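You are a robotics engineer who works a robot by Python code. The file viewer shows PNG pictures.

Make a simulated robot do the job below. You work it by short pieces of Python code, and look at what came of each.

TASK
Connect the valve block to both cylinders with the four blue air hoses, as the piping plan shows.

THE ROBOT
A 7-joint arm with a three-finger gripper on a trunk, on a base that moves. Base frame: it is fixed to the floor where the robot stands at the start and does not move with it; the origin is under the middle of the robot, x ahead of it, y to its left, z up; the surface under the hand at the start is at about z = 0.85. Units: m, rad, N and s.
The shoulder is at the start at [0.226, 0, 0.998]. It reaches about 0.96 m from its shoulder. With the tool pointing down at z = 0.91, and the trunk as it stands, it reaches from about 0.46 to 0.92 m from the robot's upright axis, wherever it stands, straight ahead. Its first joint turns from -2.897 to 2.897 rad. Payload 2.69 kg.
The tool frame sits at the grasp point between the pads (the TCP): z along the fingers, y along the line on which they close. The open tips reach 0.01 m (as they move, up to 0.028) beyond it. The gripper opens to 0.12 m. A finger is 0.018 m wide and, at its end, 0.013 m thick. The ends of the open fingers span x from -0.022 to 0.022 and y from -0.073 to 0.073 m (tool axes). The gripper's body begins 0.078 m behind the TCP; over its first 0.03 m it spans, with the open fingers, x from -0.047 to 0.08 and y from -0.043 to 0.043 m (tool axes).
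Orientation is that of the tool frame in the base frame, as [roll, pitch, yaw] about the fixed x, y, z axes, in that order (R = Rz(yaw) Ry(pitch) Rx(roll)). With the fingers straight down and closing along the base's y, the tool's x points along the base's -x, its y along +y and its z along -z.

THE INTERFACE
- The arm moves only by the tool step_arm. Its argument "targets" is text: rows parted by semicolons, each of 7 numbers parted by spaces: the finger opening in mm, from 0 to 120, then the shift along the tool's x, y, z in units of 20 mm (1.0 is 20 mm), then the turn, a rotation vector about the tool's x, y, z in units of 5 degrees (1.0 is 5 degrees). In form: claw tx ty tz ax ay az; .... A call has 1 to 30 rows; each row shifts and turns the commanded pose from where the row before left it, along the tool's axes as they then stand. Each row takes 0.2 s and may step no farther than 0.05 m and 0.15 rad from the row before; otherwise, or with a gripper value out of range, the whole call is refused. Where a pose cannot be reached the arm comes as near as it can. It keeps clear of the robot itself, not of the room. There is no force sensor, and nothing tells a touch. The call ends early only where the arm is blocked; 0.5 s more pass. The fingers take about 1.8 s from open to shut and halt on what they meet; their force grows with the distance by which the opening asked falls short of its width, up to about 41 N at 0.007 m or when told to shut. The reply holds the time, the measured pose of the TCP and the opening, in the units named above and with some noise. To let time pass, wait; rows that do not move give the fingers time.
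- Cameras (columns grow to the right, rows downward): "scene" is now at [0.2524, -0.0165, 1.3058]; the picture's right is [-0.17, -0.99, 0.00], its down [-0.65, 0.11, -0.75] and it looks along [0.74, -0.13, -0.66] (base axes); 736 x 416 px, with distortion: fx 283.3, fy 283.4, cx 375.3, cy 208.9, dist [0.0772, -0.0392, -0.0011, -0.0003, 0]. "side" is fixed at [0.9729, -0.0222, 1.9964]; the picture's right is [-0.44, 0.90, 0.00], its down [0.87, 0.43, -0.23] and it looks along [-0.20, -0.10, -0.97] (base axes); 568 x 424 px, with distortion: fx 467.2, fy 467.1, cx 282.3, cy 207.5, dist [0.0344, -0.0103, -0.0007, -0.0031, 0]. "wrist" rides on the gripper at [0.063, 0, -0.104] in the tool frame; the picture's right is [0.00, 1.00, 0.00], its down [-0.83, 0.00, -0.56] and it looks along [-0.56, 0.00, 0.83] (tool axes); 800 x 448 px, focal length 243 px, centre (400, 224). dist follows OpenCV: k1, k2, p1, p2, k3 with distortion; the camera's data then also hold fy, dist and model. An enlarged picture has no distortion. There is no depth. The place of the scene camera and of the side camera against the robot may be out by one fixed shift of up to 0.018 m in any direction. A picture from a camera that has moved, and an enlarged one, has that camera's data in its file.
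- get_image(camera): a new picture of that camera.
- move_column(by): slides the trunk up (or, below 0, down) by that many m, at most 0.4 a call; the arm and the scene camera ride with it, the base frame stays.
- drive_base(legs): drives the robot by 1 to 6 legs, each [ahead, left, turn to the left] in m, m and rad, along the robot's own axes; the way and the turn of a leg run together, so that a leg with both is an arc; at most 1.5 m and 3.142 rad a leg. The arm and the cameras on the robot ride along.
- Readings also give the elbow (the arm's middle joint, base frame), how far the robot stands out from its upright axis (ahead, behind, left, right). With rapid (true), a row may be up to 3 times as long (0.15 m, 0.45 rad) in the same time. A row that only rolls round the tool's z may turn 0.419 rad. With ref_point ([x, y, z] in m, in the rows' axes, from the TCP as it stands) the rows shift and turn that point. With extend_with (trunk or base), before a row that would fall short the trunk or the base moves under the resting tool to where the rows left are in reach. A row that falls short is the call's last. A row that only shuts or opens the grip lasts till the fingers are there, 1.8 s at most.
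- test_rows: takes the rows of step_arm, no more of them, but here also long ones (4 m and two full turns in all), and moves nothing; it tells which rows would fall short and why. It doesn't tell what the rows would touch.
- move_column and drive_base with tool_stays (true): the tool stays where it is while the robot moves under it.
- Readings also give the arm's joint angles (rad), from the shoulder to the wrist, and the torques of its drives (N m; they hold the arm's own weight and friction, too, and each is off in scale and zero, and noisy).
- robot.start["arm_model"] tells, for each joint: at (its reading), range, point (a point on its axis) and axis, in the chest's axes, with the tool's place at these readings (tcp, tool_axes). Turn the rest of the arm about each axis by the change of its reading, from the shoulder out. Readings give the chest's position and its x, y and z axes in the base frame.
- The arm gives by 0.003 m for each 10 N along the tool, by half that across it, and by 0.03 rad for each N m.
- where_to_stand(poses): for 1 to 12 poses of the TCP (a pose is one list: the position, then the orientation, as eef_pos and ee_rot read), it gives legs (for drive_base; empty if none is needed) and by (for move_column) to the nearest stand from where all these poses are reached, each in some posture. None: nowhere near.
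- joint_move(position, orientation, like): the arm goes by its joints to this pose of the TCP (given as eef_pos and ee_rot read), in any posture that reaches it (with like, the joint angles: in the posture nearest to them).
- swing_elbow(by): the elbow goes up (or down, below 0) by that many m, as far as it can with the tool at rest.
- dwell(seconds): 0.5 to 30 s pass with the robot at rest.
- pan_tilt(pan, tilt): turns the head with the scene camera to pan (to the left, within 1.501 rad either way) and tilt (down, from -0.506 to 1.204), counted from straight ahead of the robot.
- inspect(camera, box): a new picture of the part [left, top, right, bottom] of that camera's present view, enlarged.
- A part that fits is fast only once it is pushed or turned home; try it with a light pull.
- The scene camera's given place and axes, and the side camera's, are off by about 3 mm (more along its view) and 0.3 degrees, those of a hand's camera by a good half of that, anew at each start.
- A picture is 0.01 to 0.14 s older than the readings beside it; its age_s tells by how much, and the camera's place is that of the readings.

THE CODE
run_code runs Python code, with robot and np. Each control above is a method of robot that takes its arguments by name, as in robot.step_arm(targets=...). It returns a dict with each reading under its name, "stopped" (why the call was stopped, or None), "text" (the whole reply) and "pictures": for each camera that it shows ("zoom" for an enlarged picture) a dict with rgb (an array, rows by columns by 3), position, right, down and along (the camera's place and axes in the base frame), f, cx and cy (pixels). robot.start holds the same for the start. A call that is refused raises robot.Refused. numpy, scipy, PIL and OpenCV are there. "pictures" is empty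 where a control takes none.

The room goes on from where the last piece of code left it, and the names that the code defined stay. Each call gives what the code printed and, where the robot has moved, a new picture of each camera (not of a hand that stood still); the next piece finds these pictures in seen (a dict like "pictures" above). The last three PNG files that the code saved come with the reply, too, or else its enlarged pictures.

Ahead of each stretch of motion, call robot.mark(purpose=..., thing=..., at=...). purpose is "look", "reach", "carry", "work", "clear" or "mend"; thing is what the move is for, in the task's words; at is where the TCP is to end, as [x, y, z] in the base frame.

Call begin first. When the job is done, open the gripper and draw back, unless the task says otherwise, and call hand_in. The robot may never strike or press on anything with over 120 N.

Request:
begin()

```text
The code runs in /workdir/runs/start0.
time_s: 0.0
eef_pos: [0.4973, 0.0232, 0.9993]
ee_rot: [3.14, 0.001, -3.141]
gripper_width: 0.1198
joint angles: [-1.295, 1.805, 0.883, 2.292, -2.229, -1.887, -1.19]
joint torques: [0.01, 10.47, -7.61, -4.46, 0.05, 0.01, -0.03]
elbow: [0.3467, 0.3254, 1.1049]
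trunk travel left (down, up): [-0.575, 0.038]
robot x, y, heading: [-0.0016, 0.0018, 0.0]
stands out: [0.544, 0.306, 0.388, 0.306]
chest position: [0.1265, -0.0004, 0.9986]
chest axes: [[1.0, 0.0, 0.0], [0.0, 1.0, 0.0], [0.0, 0.0, 1.0]]
head pan, tilt: [-0.169, 0.717]
at 0 s; pictures: scene, wrist, side
```

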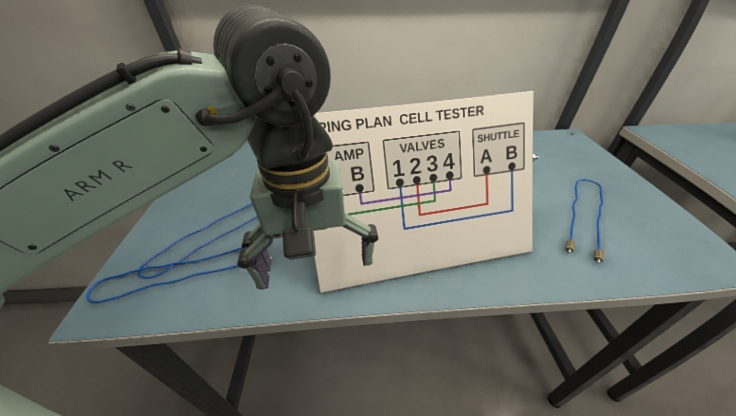

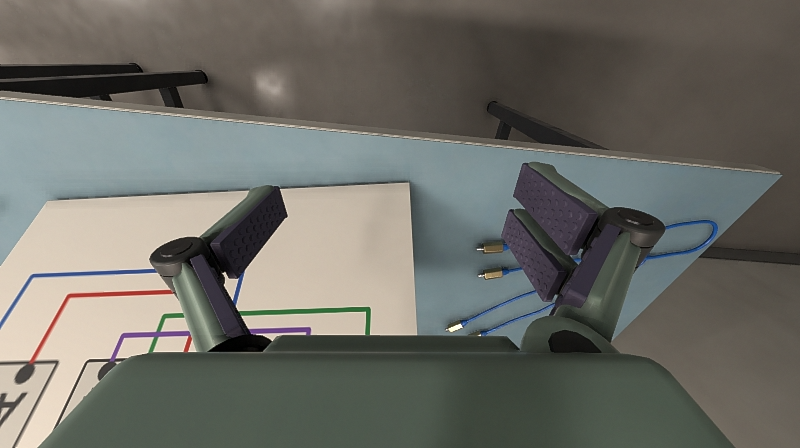

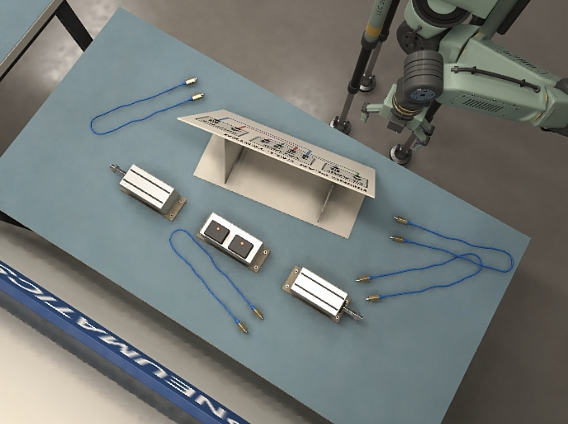

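```python
import numpy as np, cv2
from PIL import Image
print(robot.start.keys())
for k,v in robot.start.items():
    if k not in('pictures',): print(k, v)
for k,v in robot.start['pictures'].items():
    print(k, {a:(b if a!='rgb' else b.shape) for a,b in v.items()})
r=robot.inspect(camera='side', box=[90,140,400,360]); Image.fromarray(r['pictures']['zoom']['rgb']).save('a.png')
print({a:(b if a!='rgb' else b.shape) for a,b in r['pictures']['zoom'].items()})
r=robot.inspect(camera='scene', box=[300,80,560,300]); Image.fromarray(r['pictures']['zoom']['rgb']).save('b.png')
r=robot.inspect(camera='side', box=[170,100,390,240]); Image.fromarray(r['pictures']['zoom']['rgb']).save('c.png')
```

```text
dict_keys(['stopped', 'text', 'time_s', 'eef_pos', 'ee_rot', 'gripper_width', 'joint angles', 'joint torques', 'elbow', 'trunk travel left (down, up)', 'robot x, y, heading', 'stands out', 'chest position', 'chest axes', 'head pan, tilt', 'pictures', 'arm_model'])
stopped None
text time_s: 0.0
eef_pos: [0.4973, 0.0232, 0.9993]
ee_rot: [3.14, 0.001, -3.141]
gripper_width: 0.1198
joint angles: [-1.295, 1.805, 0.883, 2.292, -2.229, -1.887, -1.19]
joint torques: [0.01, 10.47, -7.61, -4.46, 0.05, 0.01, -0.03]
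elbow: [0.3467, 0.3254, 1.1049]
trunk travel left (down, up): [-0.575, 0.038]
robot x, y, heading: [-0.0016, 0.0018, 0.0]
stands out: [0.544, 0.306, 0.388, 0.306]
chest position: [0.1265, -0.0004, 0.9986]
chest axes: [[1.0, 0.0, 0.0], [0.0, 1.0, 0.0], [0.0, 0.0, 1.0]]
head pan, tilt: [-0.169, 0.717]
time_s 0.0
eef_pos [0.4973, 0.0232, 0.9993]
ee_rot [3.14, 0.001, -3.141]
gripper_width 0.1198
joint angles [-1.295, 1.805, 0.883, 2.292, -2.229, -1.887, -1.19]
joint torques [0.01, 10.47, -7.61, -4.46, 0.05, 0.01, -0.03]
elbow [0.3467, 0.3254, 1.1049]
trunk travel left (down, up) [-0.575, 0.038]
robot x, y, heading [-0.0016, 0.0018, 0.0]
stands out [0.544, 0.306, 0.388, 0.306]
chest position [0.1265, -0.0004, 0.9986]
chest axes [[1.0, 0.0, 0.0], [0.0, 1.0, 0.0], [0.0, 0.0, 1.0]]
head pan, tilt [-0.169, 0.717]
arm_model {'at': [-1.29451, 1.8038, 0.88383, 2.29197, -2.22826, -1.88688, -1.18962], 'range': [[-2.86234, 2.86234], [-1.15192, 2.16421], [-2.56563, 2.56563], [0.03491, 2.56563], [-2.86234, 2.86234], [-2.00713, 2.00713], [-3.00197, 3.00197]], 'point': [[0.1, 0.0, 0.1], [0.1, 0.0, 0.0], [0.1287, 0.1011, 0.0249], [0.2204, 0.3246, 0.1049], [0.2845, 0.2396, 0.1612], [0.371, 0.0236, 0.2374], [0.371, 0.0236, 0.1674]], 'axis': [[0.0, 0.0, -1.0], [0.9621, -0.2728, 0.0], [0.2654, 0.9361, 0.2309], [0.6589, -0.0012, -0.7522], [0.3534, -0.8822, 0.311], [-0.9283, -0.3719, 0.0], [0.0001, -0.0001, -1.0]], 'slides': [False, False, False, False, False, False, False], 'tcp': [0.3711, 0.0235, 0.002], 'tool_axes': [[-1.0, 0.0001, -0.0001], [0.0001, 1.0, -0.0001], [0.0001, -0.0001, -1.0]]}
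scene {'position': array([ 0.2524, -0.0165,  1.3058]), 'right': array([-0.1692, -0.9856,  0.    ]), 'down': array([-0.6483,  0.1113, -0.7532]), 'along': array([ 0.7423, -0.1274, -0.6578]), 'f': 283.3, 'cx': 375.3, 'cy': 208.9, 'fy': 283.4, 'dist': array([ 0.0772, -0.0392, -0.0011, -0.0003,  0.    ]), 'model': 'radial', 'age_s': 0.047, 'rgb': (416, 736, 3)}
wrist {'position': array([0.4332, 0.0224, 1.1052]), 'right': array([-5.9e-03,  1.0e+00, -5.0e-04]), 'down': array([0.8321, 0.0052, 0.5547]), 'along': array([ 0.5547,  0.0028, -0.8321]), 'f': 243.0, 'cx': 400.0, 'cy': 224.0, 'age_s': 0.043, 'rgb': (448, 800, 3)}
side {'position': array([ 0.9729, -0.0222,  1.9964]), 'right': array([-0.4432,  0.8964,  0.    ]), 'down': array([ 0.8729,  0.4316, -0.2276]), 'along': array([-0.204 , -0.1009, -0.9738]), 'f': 467.2, 'cx': 282.3, 'cy': 207.5, 'fy': 467.1, 'dist': array([ 0.0344, -0.0103, -0.0007, -0.0031,  0.    ]), 'model': 'radial', 'age_s': 0.096, 'rgb': (424, 568, 3)}
{'position': array([ 0.9729, -0.0222,  1.9964]), 'right': array([-0.4432,  0.8964,  0.    ]), 'down': array([ 0.8729,  0.4316, -0.2276]), 'along': array([-0.204 , -0.1009, -0.9738]), 'f': 861.0, 'cx': 351.0, 'cy': 132.6, 'age_s': 0.096, 'rgb': (421, 568, 3)}
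at 0 s; pictures: a.png, b.png, c.png
```

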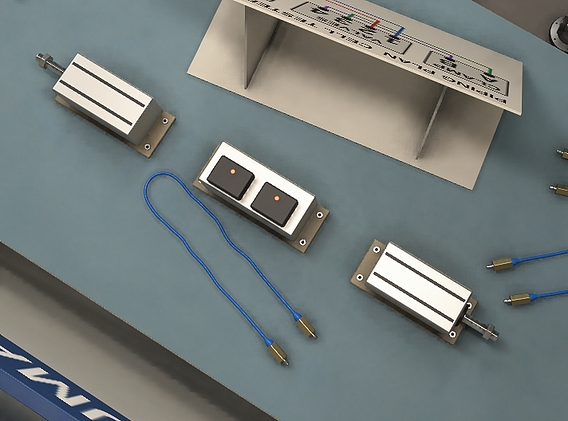

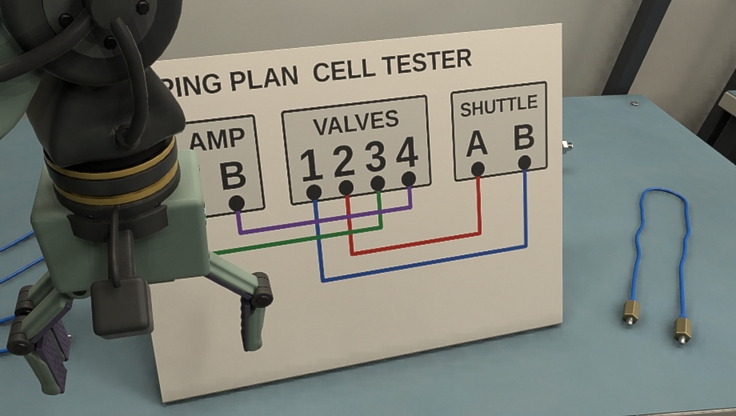

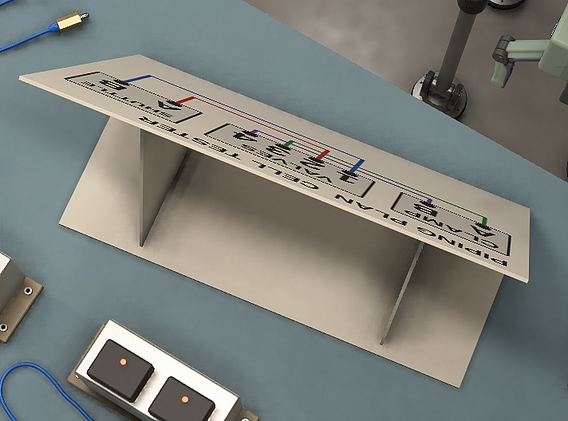

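```python
def zoom(cam, box, name):
    r=robot.inspect(camera=cam, box=box); p=r['pictures']['zoom']
    im=Image.fromarray(p['rgb']); im=im.resize((im.width*2,im.height*2),Image.LANCZOS); im.save(name); return p
z1=zoom('side',[100,150,200,230],'a.png')
z2=zoom('side',[185,200,285,280],'b.png')
z3=zoom('side',[272,255,372,335],'c.png')
```

```text
at 0 s; pictures: a.png, b.png, c.png
```

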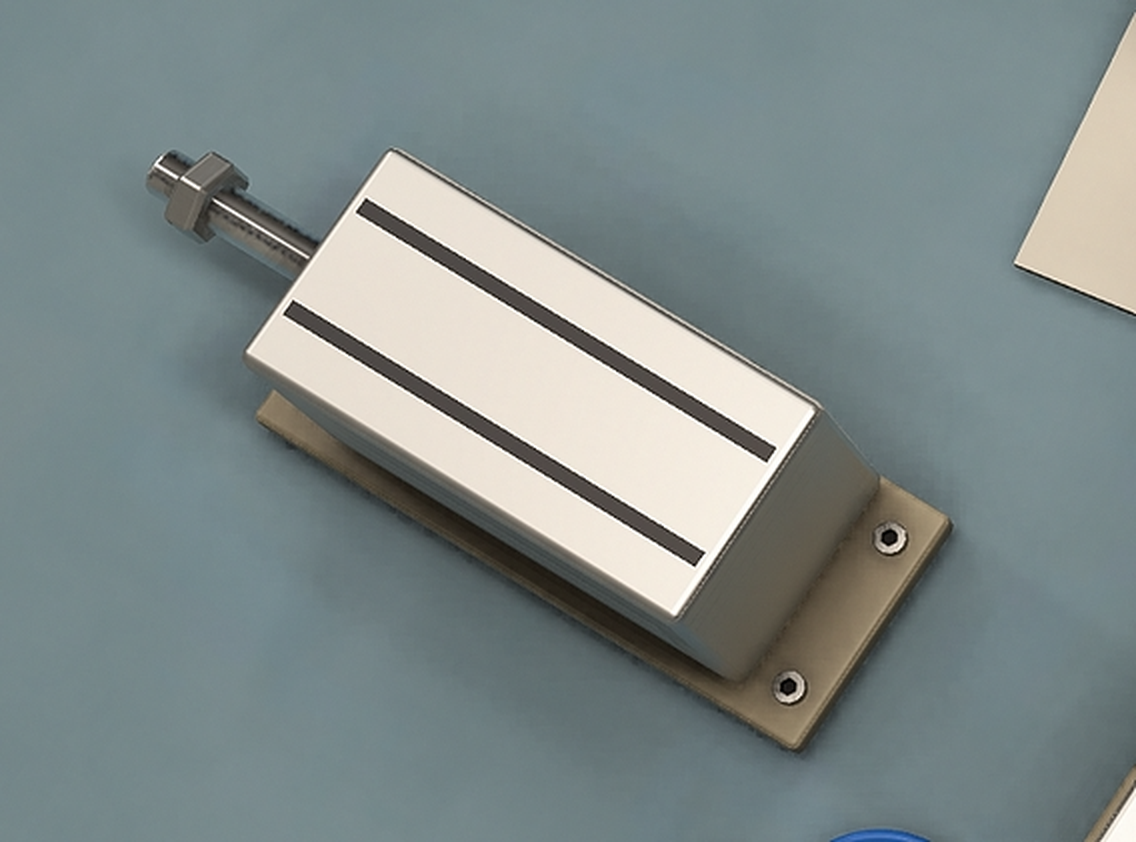

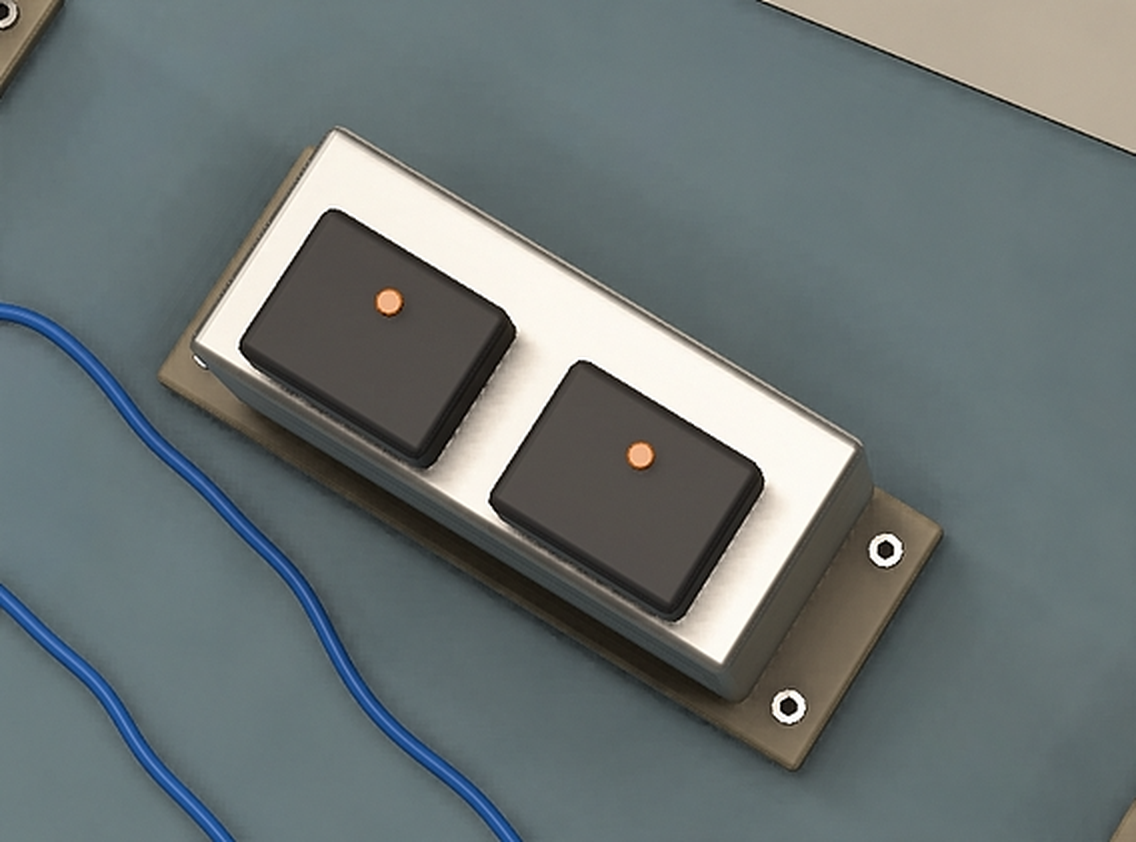

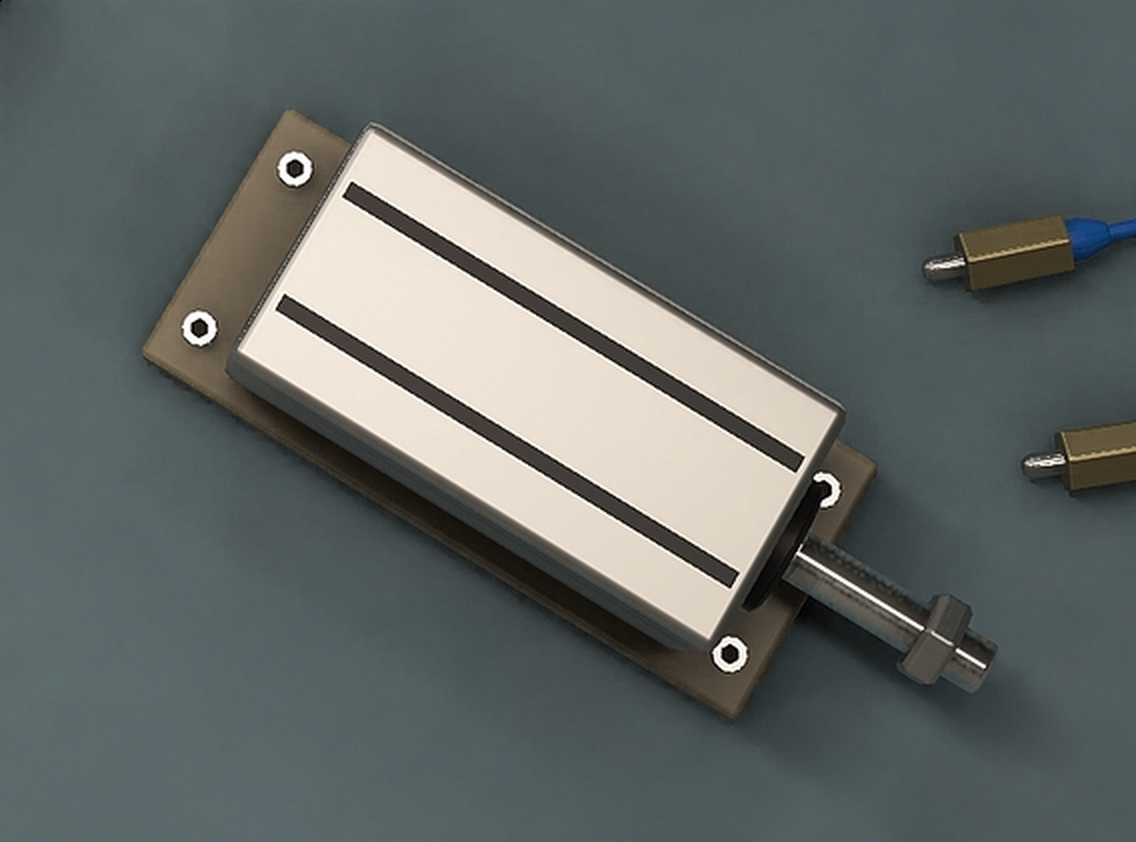

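```python
from scipy.spatial.transform import Rotation as Rot
np.set_printoptions(precision=4, suppress=True, linewidth=150)
def ray(p,u,v):
    x=(u-p['cx'])/p['f']; y=(v-p['cy'])/p.get('fy',p['f'])
    if 'dist' in p and p['dist'] is not None:
        K=np.array([[p['f'],0,p['cx']],[0,p.get('fy',p['f']),p['cy']],[0,0,1.]])
        x,y=cv2.undistortPoints(np.array([[[u,v]]],float),K,np.array(p['dist'],float))[0,0]
    d=x*np.array(p['right'])+y*np.array(p['down'])+np.array(p['along'])
    return np.array(p['position']), d/np.linalg.norm(d)
def onz(p,u,v,z):
    o,d=ray(p,u,v); return o+d*(z-o[2])/d[2]
def tri(*obs):
    A=np.zeros((3,3));b=np.zeros(3); rs=[]
    for p,u,v in obs:
        o,d=ray(p,u,v); M=np.eye(3)-np.outer(d,d); A+=M;b+=M@o; rs.append((o,M))
    X=np.linalg.solve(A,b); return X,[round(float(np.linalg.norm(M@(X-o))),4) for o,M in rs]
def proj(p,X):
    X=np.array(X,float)-p['position']; c=np.array([X@p['right'],X@p['down'],X@p['along']])
    x,y=c[0]/c[2],c[1]/c[2]
    if 'dist' in p:
        k1,k2,p1,p2,k3=p['dist']; r2=x*x+y*y; s=1+k1*r2+k2*r2*r2+k3*r2**3
        x,y=x*s+2*p1*x*y+p2*(r2+2*x*x), y*s+p1*(r2+2*y*y)+2*p2*x*y
    return np.array([p['cx']+p['f']*x,p['cy']+p.get('fy',p['f'])*y])
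S0=robot.start['pictures']['side'];C0=robot.start['pictures']['scene'];W0=robot.start['pictures']['wrist']
print('table corners', onz(S0,120,7,.85), onz(S0,531,237,.85), onz(S0,0,160,.85), onz(S0,440,424,.85))
print('table corner tri', tri((S0,531,237),(C0,49,342),(W0,781,173)))
print('plan top R', tri((S0,177,118),(C0,534,91)))
print('plan bottom R', tri((S0,218,110),(C0,533,251),(W0,48,201)))
print('plan bottom L', tri((S0,375,169),(C0,321,292),(W0,409,182)))
print('plan foot', onz(S0,193,175,.853), onz(S0,348,238,.853))
for n,(u,v) in dict(h1a=(191,81),h1b=(198,97),h2a=(400,220),h2b=(396,239),h3a=(363,280),h3b=(374,298),h4a=(258,313),h4b=(243,327)).items(): print(n,onz(S0,u,v,.857))
print('h1', tri((S0,191,81),(C0,600,256)), tri((S0,198,97),(C0,570,246)))
for n,z,pts in [('shuttle',z1,[(258,418),(797,752),(953,523)]),('valve',z2,[(158,378),(795,770),(943,532),(308,147)]),('clamp',z3,[(142,353),(735,717),(877,466),(290,110)])]:
    print(n,[onz(z,u/2,v/2,.855) for u,v in pts])
for h in (.90,.91,.92,.93):
  for n,z,pts in [('shuttle',z1,[(243,358),(678,620),(820,405),(392,148)]),('valve',z2,[(192,345),(722,668),(862,445),(335,127)]),('clamp',z3,[(234,352),(708,645),(845,410),(372,122)])]:
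    print(h,n,[onz(z,u/2,v/2,h)[:2] for u,v in pts])
```

```text
table corners [ 0.421  -0.7942  0.85  ] [0.5274 0.4437 0.85  ] [ 0.9393 -0.8379  0.85  ] [1.0249 0.4019 0.85  ]
table corner tri (array([0.5322, 0.4392, 0.8575]), [0.0021, 0.0035, 0.0039])
plan top R (array([ 0.7195, -0.381 ,  1.1251]), [0.0009, 0.0009])
plan bottom R (array([ 0.5761, -0.4037,  0.8504]), [0.0073, 0.0059, 0.0049])
plan bottom L (array([0.542 , 0.0296, 0.8673]), [0.0028, 0.0028, 0.0043])
plan foot [ 0.7579 -0.3822  0.853 ] [0.7308 0.0396 0.853 ]
h1a [ 0.532  -0.5105  0.857 ]
h1b [ 0.5642 -0.4721  0.857 ]
h2a [0.633  0.1366 0.857 ]
h2b [0.6815 0.1465 0.857 ]
h3a [0.809  0.1144 0.857 ]
h3b [0.8363 0.1554 0.857 ]
h4a [ 0.9904 -0.0777  0.857 ]
h4b [ 1.0346 -0.0948  0.857 ]
h1 (array([ 0.5371, -0.5047,  0.8681]), [0.0011, 0.0011]) (array([ 0.569 , -0.4665,  0.8683]), [0.0012, 0.0012])
shuttle [array([ 0.8729, -0.5255,  0.855 ]), array([ 0.8869, -0.3696,  0.855 ]), array([ 0.8218, -0.3636,  0.855 ])]
valve [array([ 0.8927, -0.2992,  0.855 ]), array([ 0.908 , -0.1236,  0.855 ]), array([ 0.8436, -0.1178,  0.855 ]), array([ 0.8282, -0.294 ,  0.855 ])]
clamp [array([ 0.9142, -0.053 ,  0.855 ]), array([0.9275, 0.1024, 0.855 ]), array([0.8629, 0.1081, 0.855 ]), array([ 0.8494, -0.0469,  0.855 ])]
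0.9 shuttle [array([ 0.866 , -0.5161]), array([ 0.8755, -0.3953]), array([ 0.8167, -0.3912]), array([ 0.8067, -0.5111])]
0.9 valve [array([ 0.8859, -0.285 ]), array([ 0.8976, -0.1444]), array([ 0.8391, -0.1391]), array([ 0.8271, -0.28  ])]
0.9 clamp [array([ 0.9074, -0.0338]), array([0.9182, 0.0859]), array([0.8594, 0.0917]), array([ 0.8486, -0.0285])]
0.91 shuttle [array([ 0.8669, -0.5116]), array([ 0.8764, -0.3919]), array([ 0.8182, -0.3878]), array([ 0.8082, -0.5067])]
0.91 valve [array([ 0.8867, -0.2826]), array([ 0.8983, -0.1433]), array([ 0.8404, -0.1381]), array([ 0.8284, -0.2776])]
0.91 clamp [array([ 0.908 , -0.0336]), array([0.9187, 0.0849]), array([0.8604, 0.0907]), array([ 0.8497, -0.0284])]
0.92 shuttle [array([ 0.8679, -0.5071]), array([ 0.8773, -0.3885]), array([ 0.8196, -0.3844]), array([ 0.8098, -0.5022])]
0.92 valve [array([ 0.8875, -0.2802]), array([ 0.899 , -0.1422]), array([ 0.8416, -0.137 ]), array([ 0.8298, -0.2753])]
0.92 clamp [array([ 0.9086, -0.0335]), array([0.9192, 0.0839]), array([0.8614, 0.0896]), array([ 0.8509, -0.0283])]
0.93 shuttle [array([ 0.8689, -0.5026]), array([ 0.8781, -0.3851]), array([ 0.821 , -0.3811]), array([ 0.8113, -0.4977])]
0.93 valve [array([ 0.8882, -0.2778]), array([ 0.8997, -0.1411]), array([ 0.8428, -0.1359]), array([ 0.8311, -0.2729])]
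0.93 clamp [array([ 0.9092, -0.0334]), array([0.9197, 0.0829]), array([0.8625, 0.0886]), array([ 0.852 , -0.0283])]
at 0 s; pictures: none, as the robot has not moved
```

```python
z4=zoom('side',[320,0,568,185],'a.png')
z5=zoom('scene',[545,215,625,275],'b.png')
z6=zoom('side',[160,60,230,112],'c.png')
```

```text
at 0 s; pictures: a.png, b.png, c.png
```

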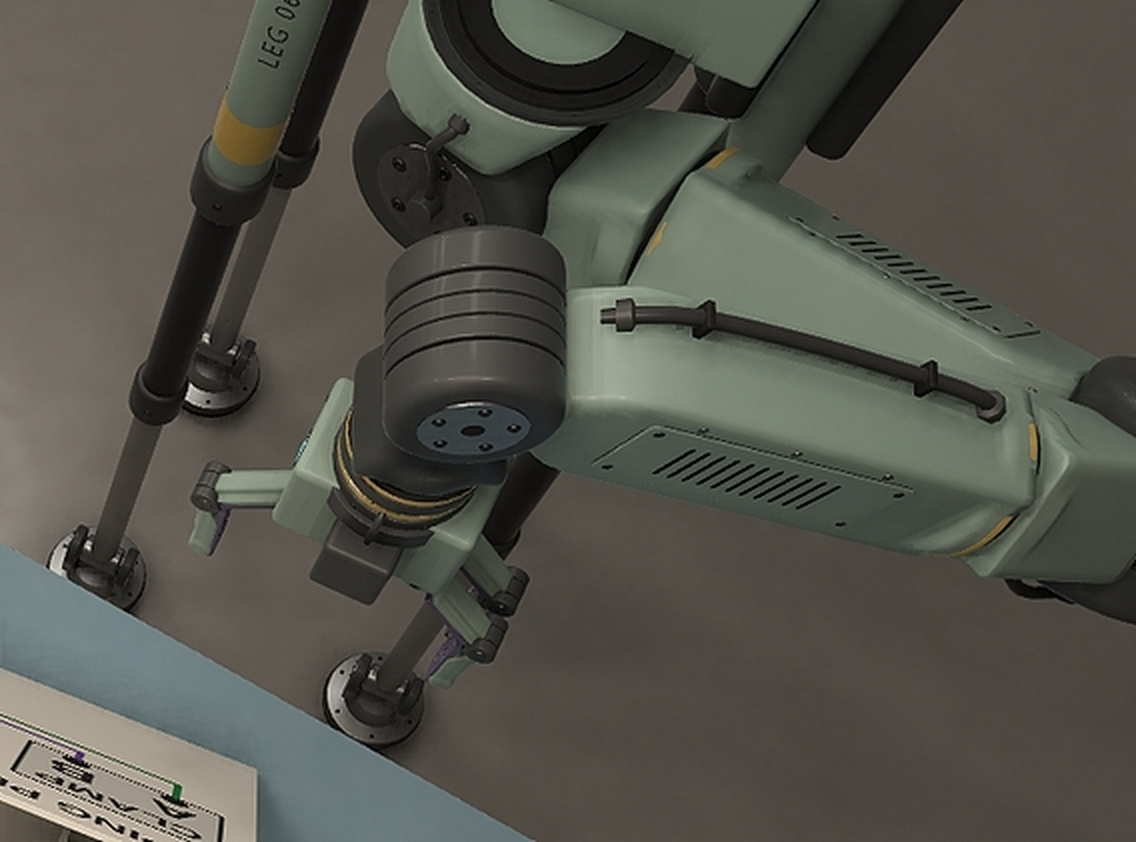

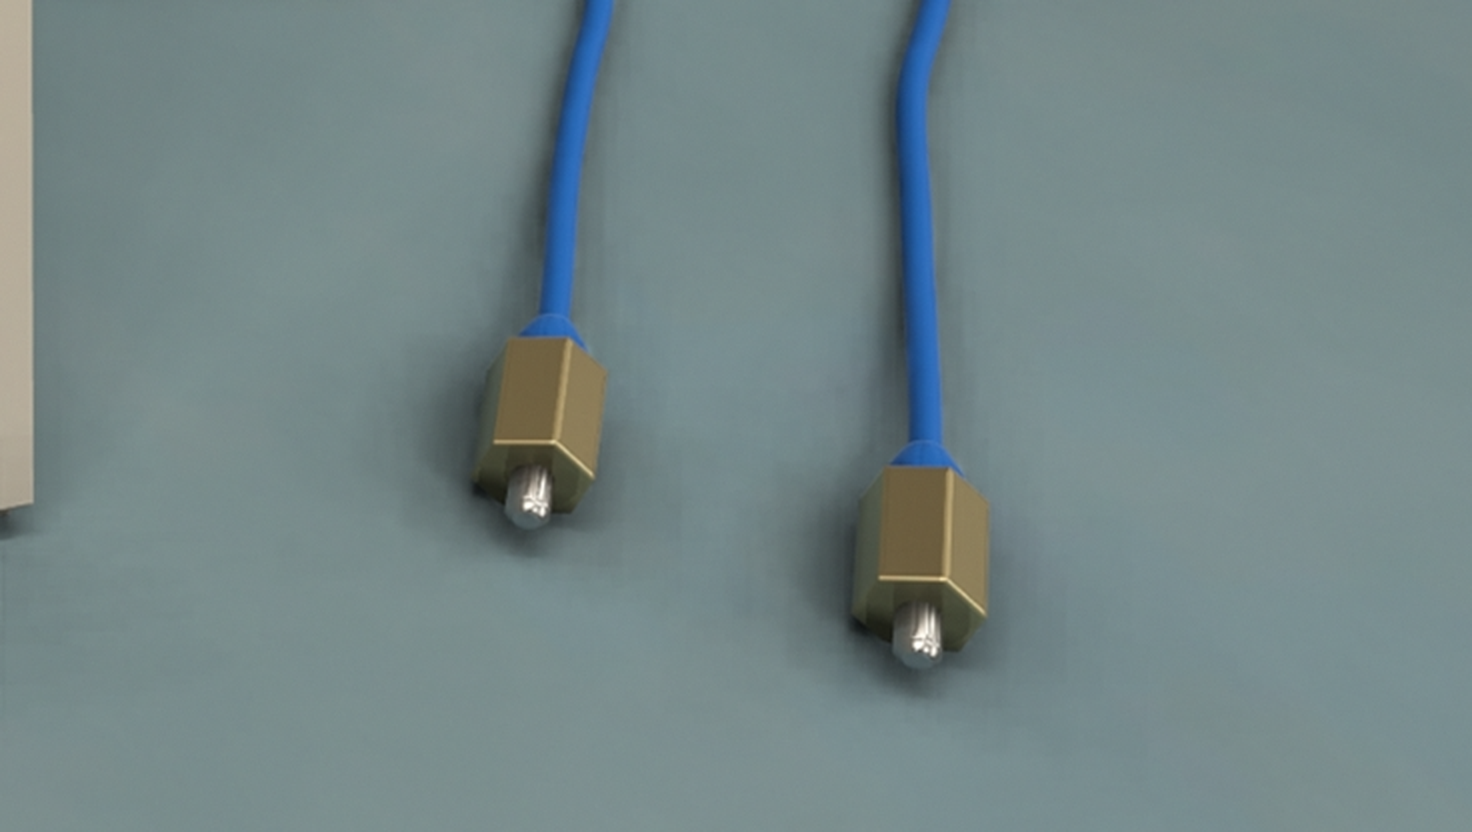

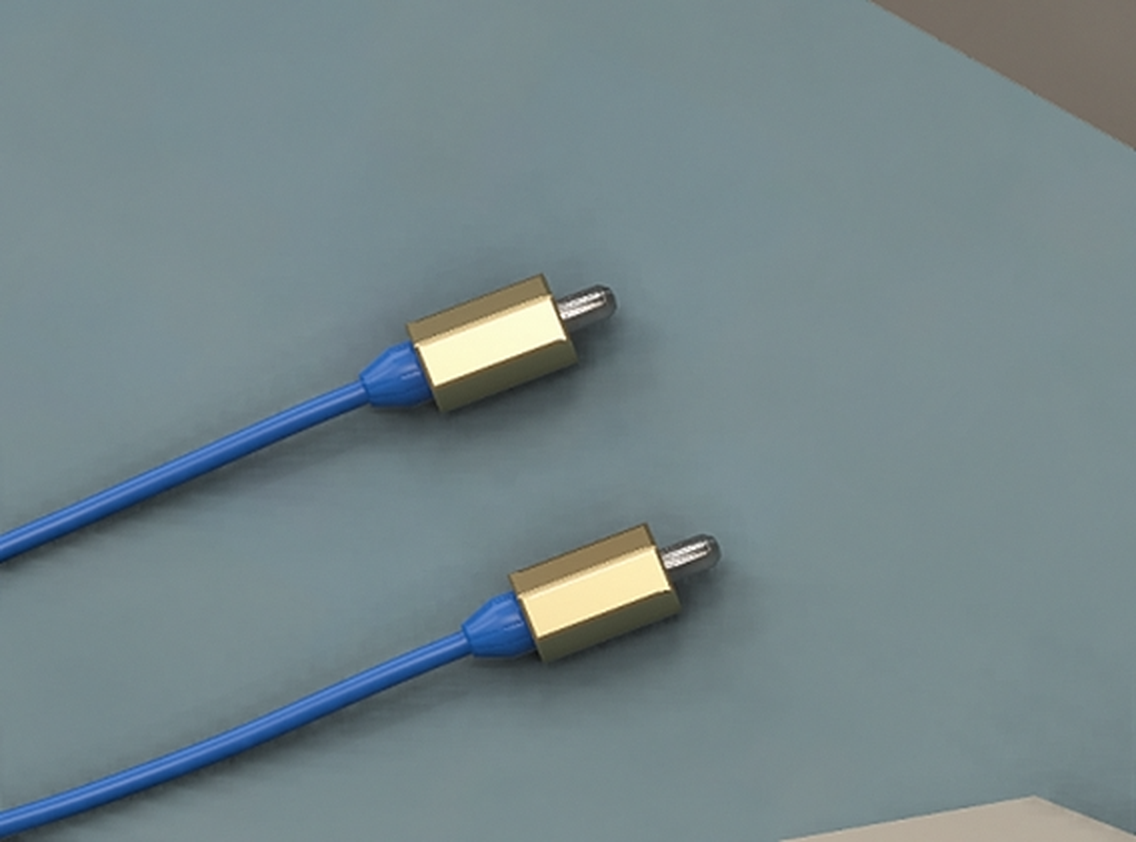

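```python
for a,b,n in [((415,345),(555,298),'body len'),((555,308),(617,298),'tip'),((543,274),(578,360),'width'),((362,392),(418,372),'cone'),((590,287),(600,322),'tipdia')]:
    print(n,np.linalg.norm(onz(z6,a[0]/2,a[1]/2,.868)-onz(z6,b[0]/2,b[1]/2,.868)))
z7=zoom('side',[345,195,530,325],'a.png')
z8=zoom('side',[165,95,275,200],'b.png')
z9=zoom('side',[290,150,400,250],'c.png')
r=robot.test_rows(targets='120 0 0 -8 0 0 0; 120 -14 -10 0 0 0 0; 120 0 0 12 0 0 0')
print(r)
```

```text
body len 0.023972200948441248
tip 0.010198815132493256
width 0.016645029184514944
cone 0.009626338967419278
tipdia 0.00654431409574511
{'stopped': None, 'text': "would fall short: row 1, 2 (row 1: the arm would meet the robot's body; short by 0.035 m and 0.0 rad; another posture of the arm reaches the last pose; with extend_with the robot looks for a place from which the rows are in reach)", 'would fall short': "row 1, 2 (row 1: the arm would meet the robot's body; short by 0.035 m and 0.0 rad; another posture of the arm reaches the last pose; with extend_with the robot looks for a place from which the rows are in reach)", 'pictures': {}}
at 0 s; pictures: scene, wrist, side, a.png, b.png, c.png
```

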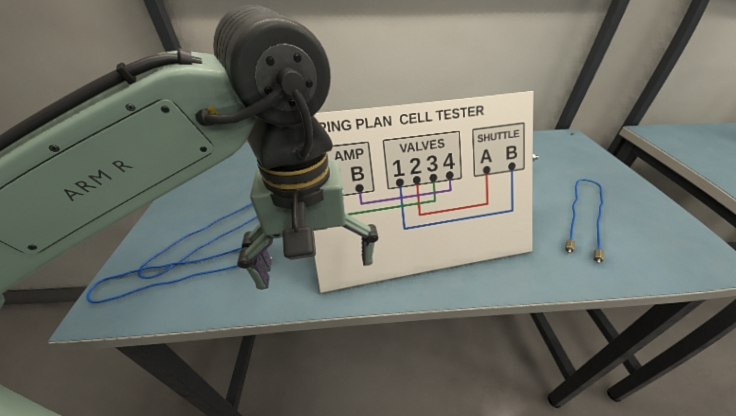

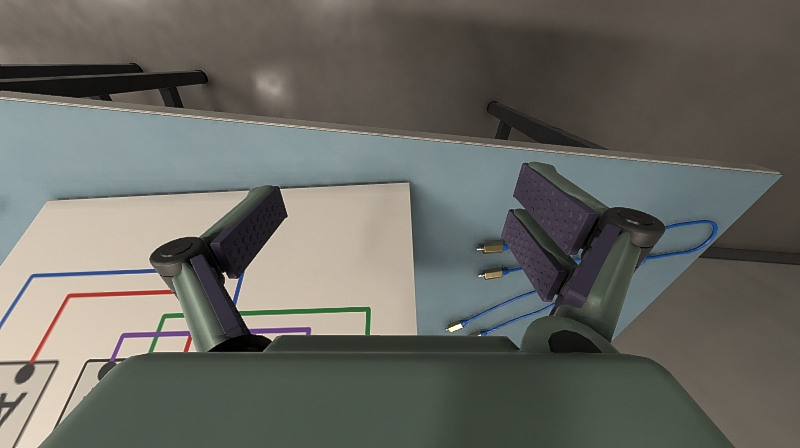

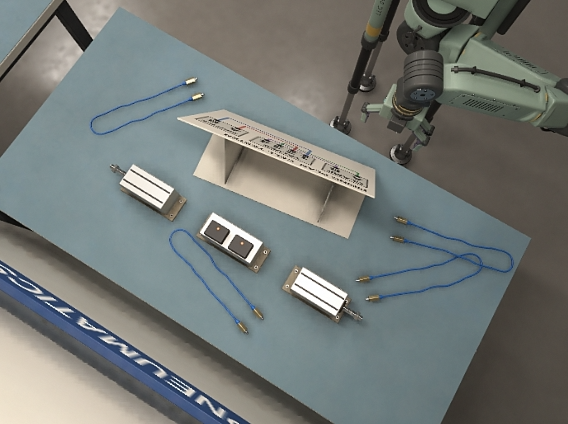

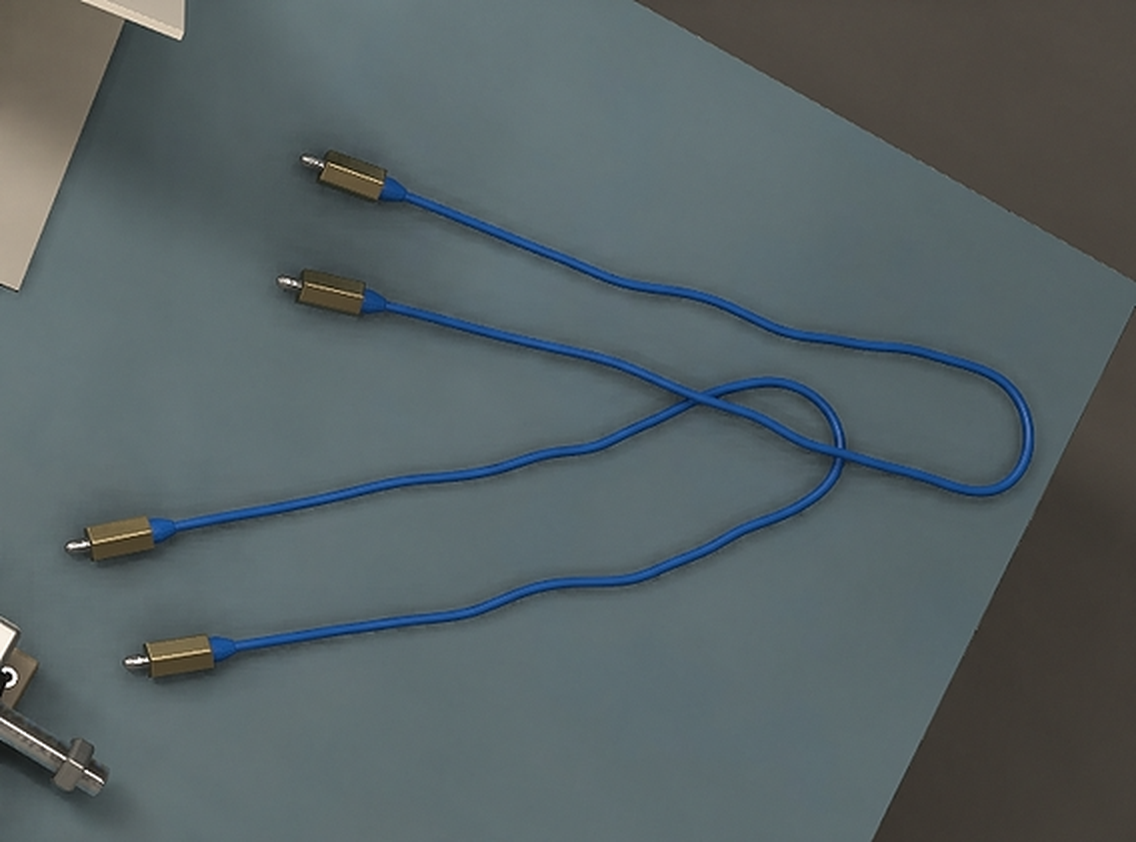

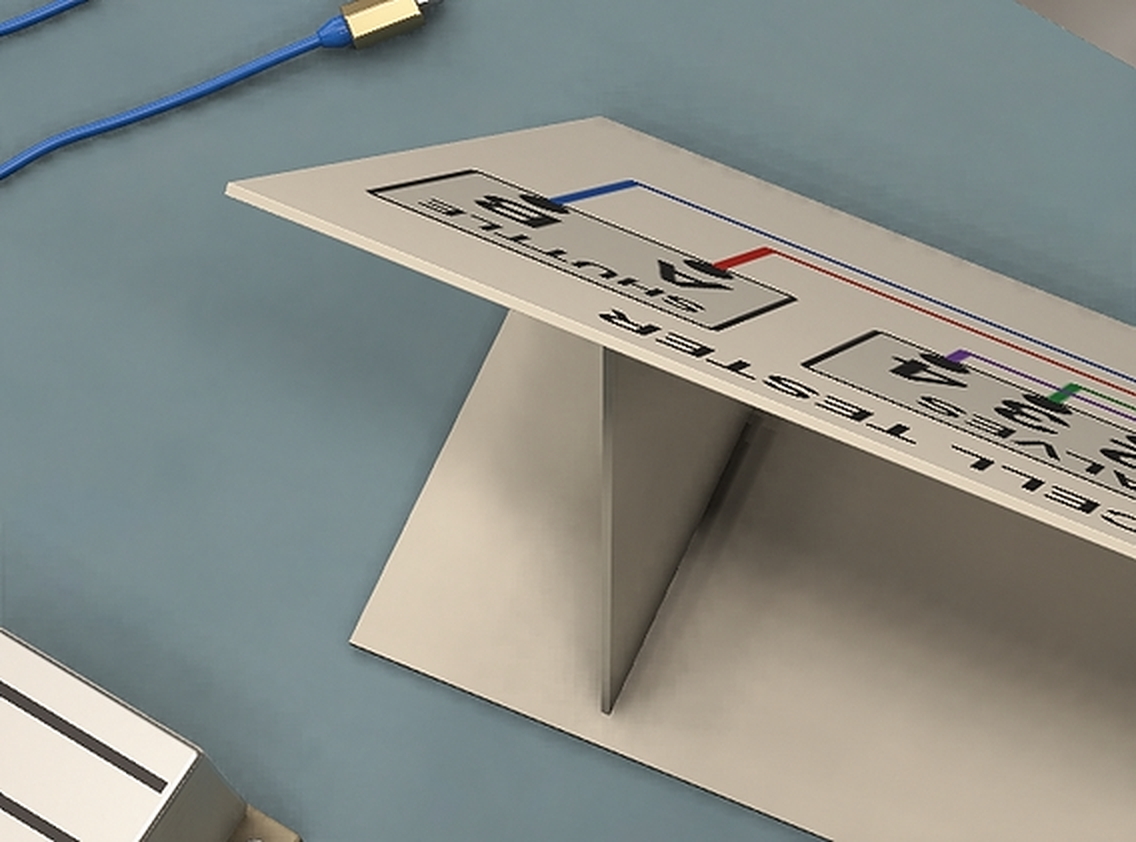

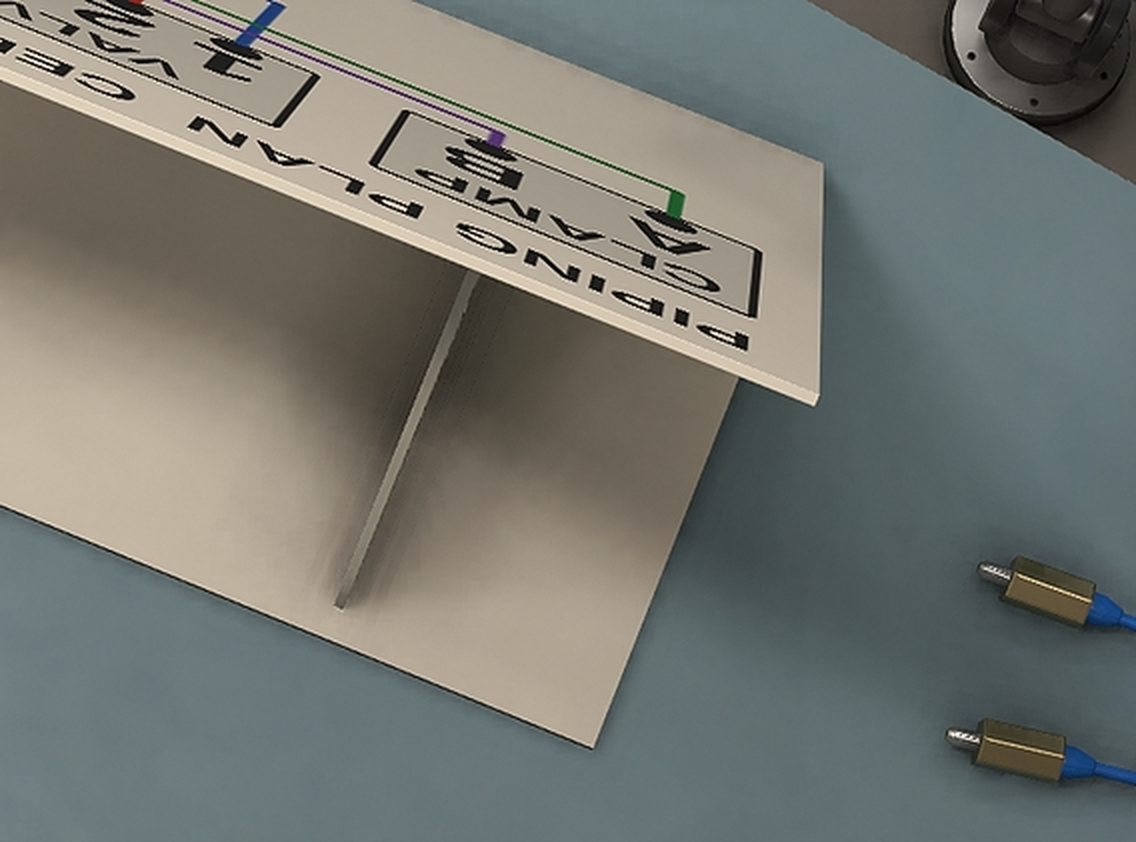

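```python
AM=robot.start['arm_model']
Q0=np.array(AM['at']); RNG=np.array(AM['range']); PT=np.array(AM['point']); AX=np.array(AM['axis']); AX/=np.linalg.norm(AX,axis=1)[:,None]
TCP0=np.array(AM['tcp']); R0=np.array(AM['tool_axes']).T
def rodr(a,t):
    K=np.array([[0,-a[2],a[1]],[a[2],0,-a[0]],[-a[1],a[0],0]]); return np.eye(3)+np.sin(t)*K+(1-np.cos(t))*K@K
def fk(q,cp=np.zeros(3),cR=np.eye(3)):
    R=cR.copy();t=np.array(cp,float); pts=[];axs=[]
    for i in range(7):
        pts.append(R@PT[i]+t); axs.append(R@AX[i])
        Ri=rodr(AX[i],q[i]-Q0[i]); ti=PT[i]-Ri@PT[i]
        t=R@ti+t; R=R@Ri
    return R@TCP0+t, R@R0, np.array(pts), np.array(axs)
cp0=np.array(robot.start['chest position'])
p,R,pts,axs=fk(Q0,cp0); print(p,pts)
# overlay
im=np.array(Image.fromarray(z4['rgb']).resize((1136,842)))
for i,P in enumerate(pts):
    u=proj(z4,P)*2; d=(P-z4['position'])@z4['along']
    cv2.circle(im,tuple(int(x) for x in u),4,(255,0,0),-1); cv2.circle(im,tuple(int(x) for x in u),int(0.05/d*z4['f']*2),(255,255,0),1)
Image.fromarray(im).save('a.png')
im=np.array(Image.fromarray(C0['rgb']).resize((1472,832)))
for P in [pts[5],pts[6],pts[4],(pts[4]+pts[5])/2,p]:
    u=proj(C0,P)*2; d=(P-C0['position'])@C0['along']
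    cv2.circle(im,tuple(int(x) for x in u),4,(255,0,0),-1); cv2.circle(im,tuple(int(x) for x in u),int(0.05/d*C0['f']*2),(255,255,0),1)
Image.fromarray(im).save('b.png')
zc=robot.inspect(camera='scene',box=[480,70,580,130])['pictures']['zoom']; Image.fromarray(zc['rgb']).save('c.png')
print('top R', onz(z8,229/2,184/2,1.125), 'top L', onz(z9,818/2,398/2,1.125))
print('front R', onz(z8,603/2,117/2,.862), 'front L', onz(z9,823/2,163/2,.862))
print('foot R', onz(z8,350/2,643/2,.862), 'foot L', onz(z9,594/2,746/2,.862))
print('gus R', onz(z8,606/2,713/2,.862), 'gus L', onz(z9,340/2,606/2,.862))
```

```text
[0.4976 0.0231 1.0006] [[ 0.2265 -0.0004  1.0986]
 [ 0.2265 -0.0004  0.9986]
 [ 0.2552  0.1007  1.0235]
 [ 0.3469  0.3242  1.1035]
 [ 0.411   0.2392  1.1598]
 [ 0.4975  0.0232  1.236 ]
 [ 0.4975  0.0232  1.166 ]]
top R [ 0.718 -0.381  1.125] top L [0.6934 0.038  1.125 ]
front R [ 0.5665 -0.3916  0.862 ] front L [0.5413 0.0281 0.862 ]
foot R [ 0.76   -0.3792  0.862 ] foot L [0.7338 0.0399 0.862 ]
gus R [ 0.7445 -0.2962  0.862 ] gus L [ 0.729  -0.0442  0.862 ]
at 0 s; pictures: a.png, b.png, c.png
```

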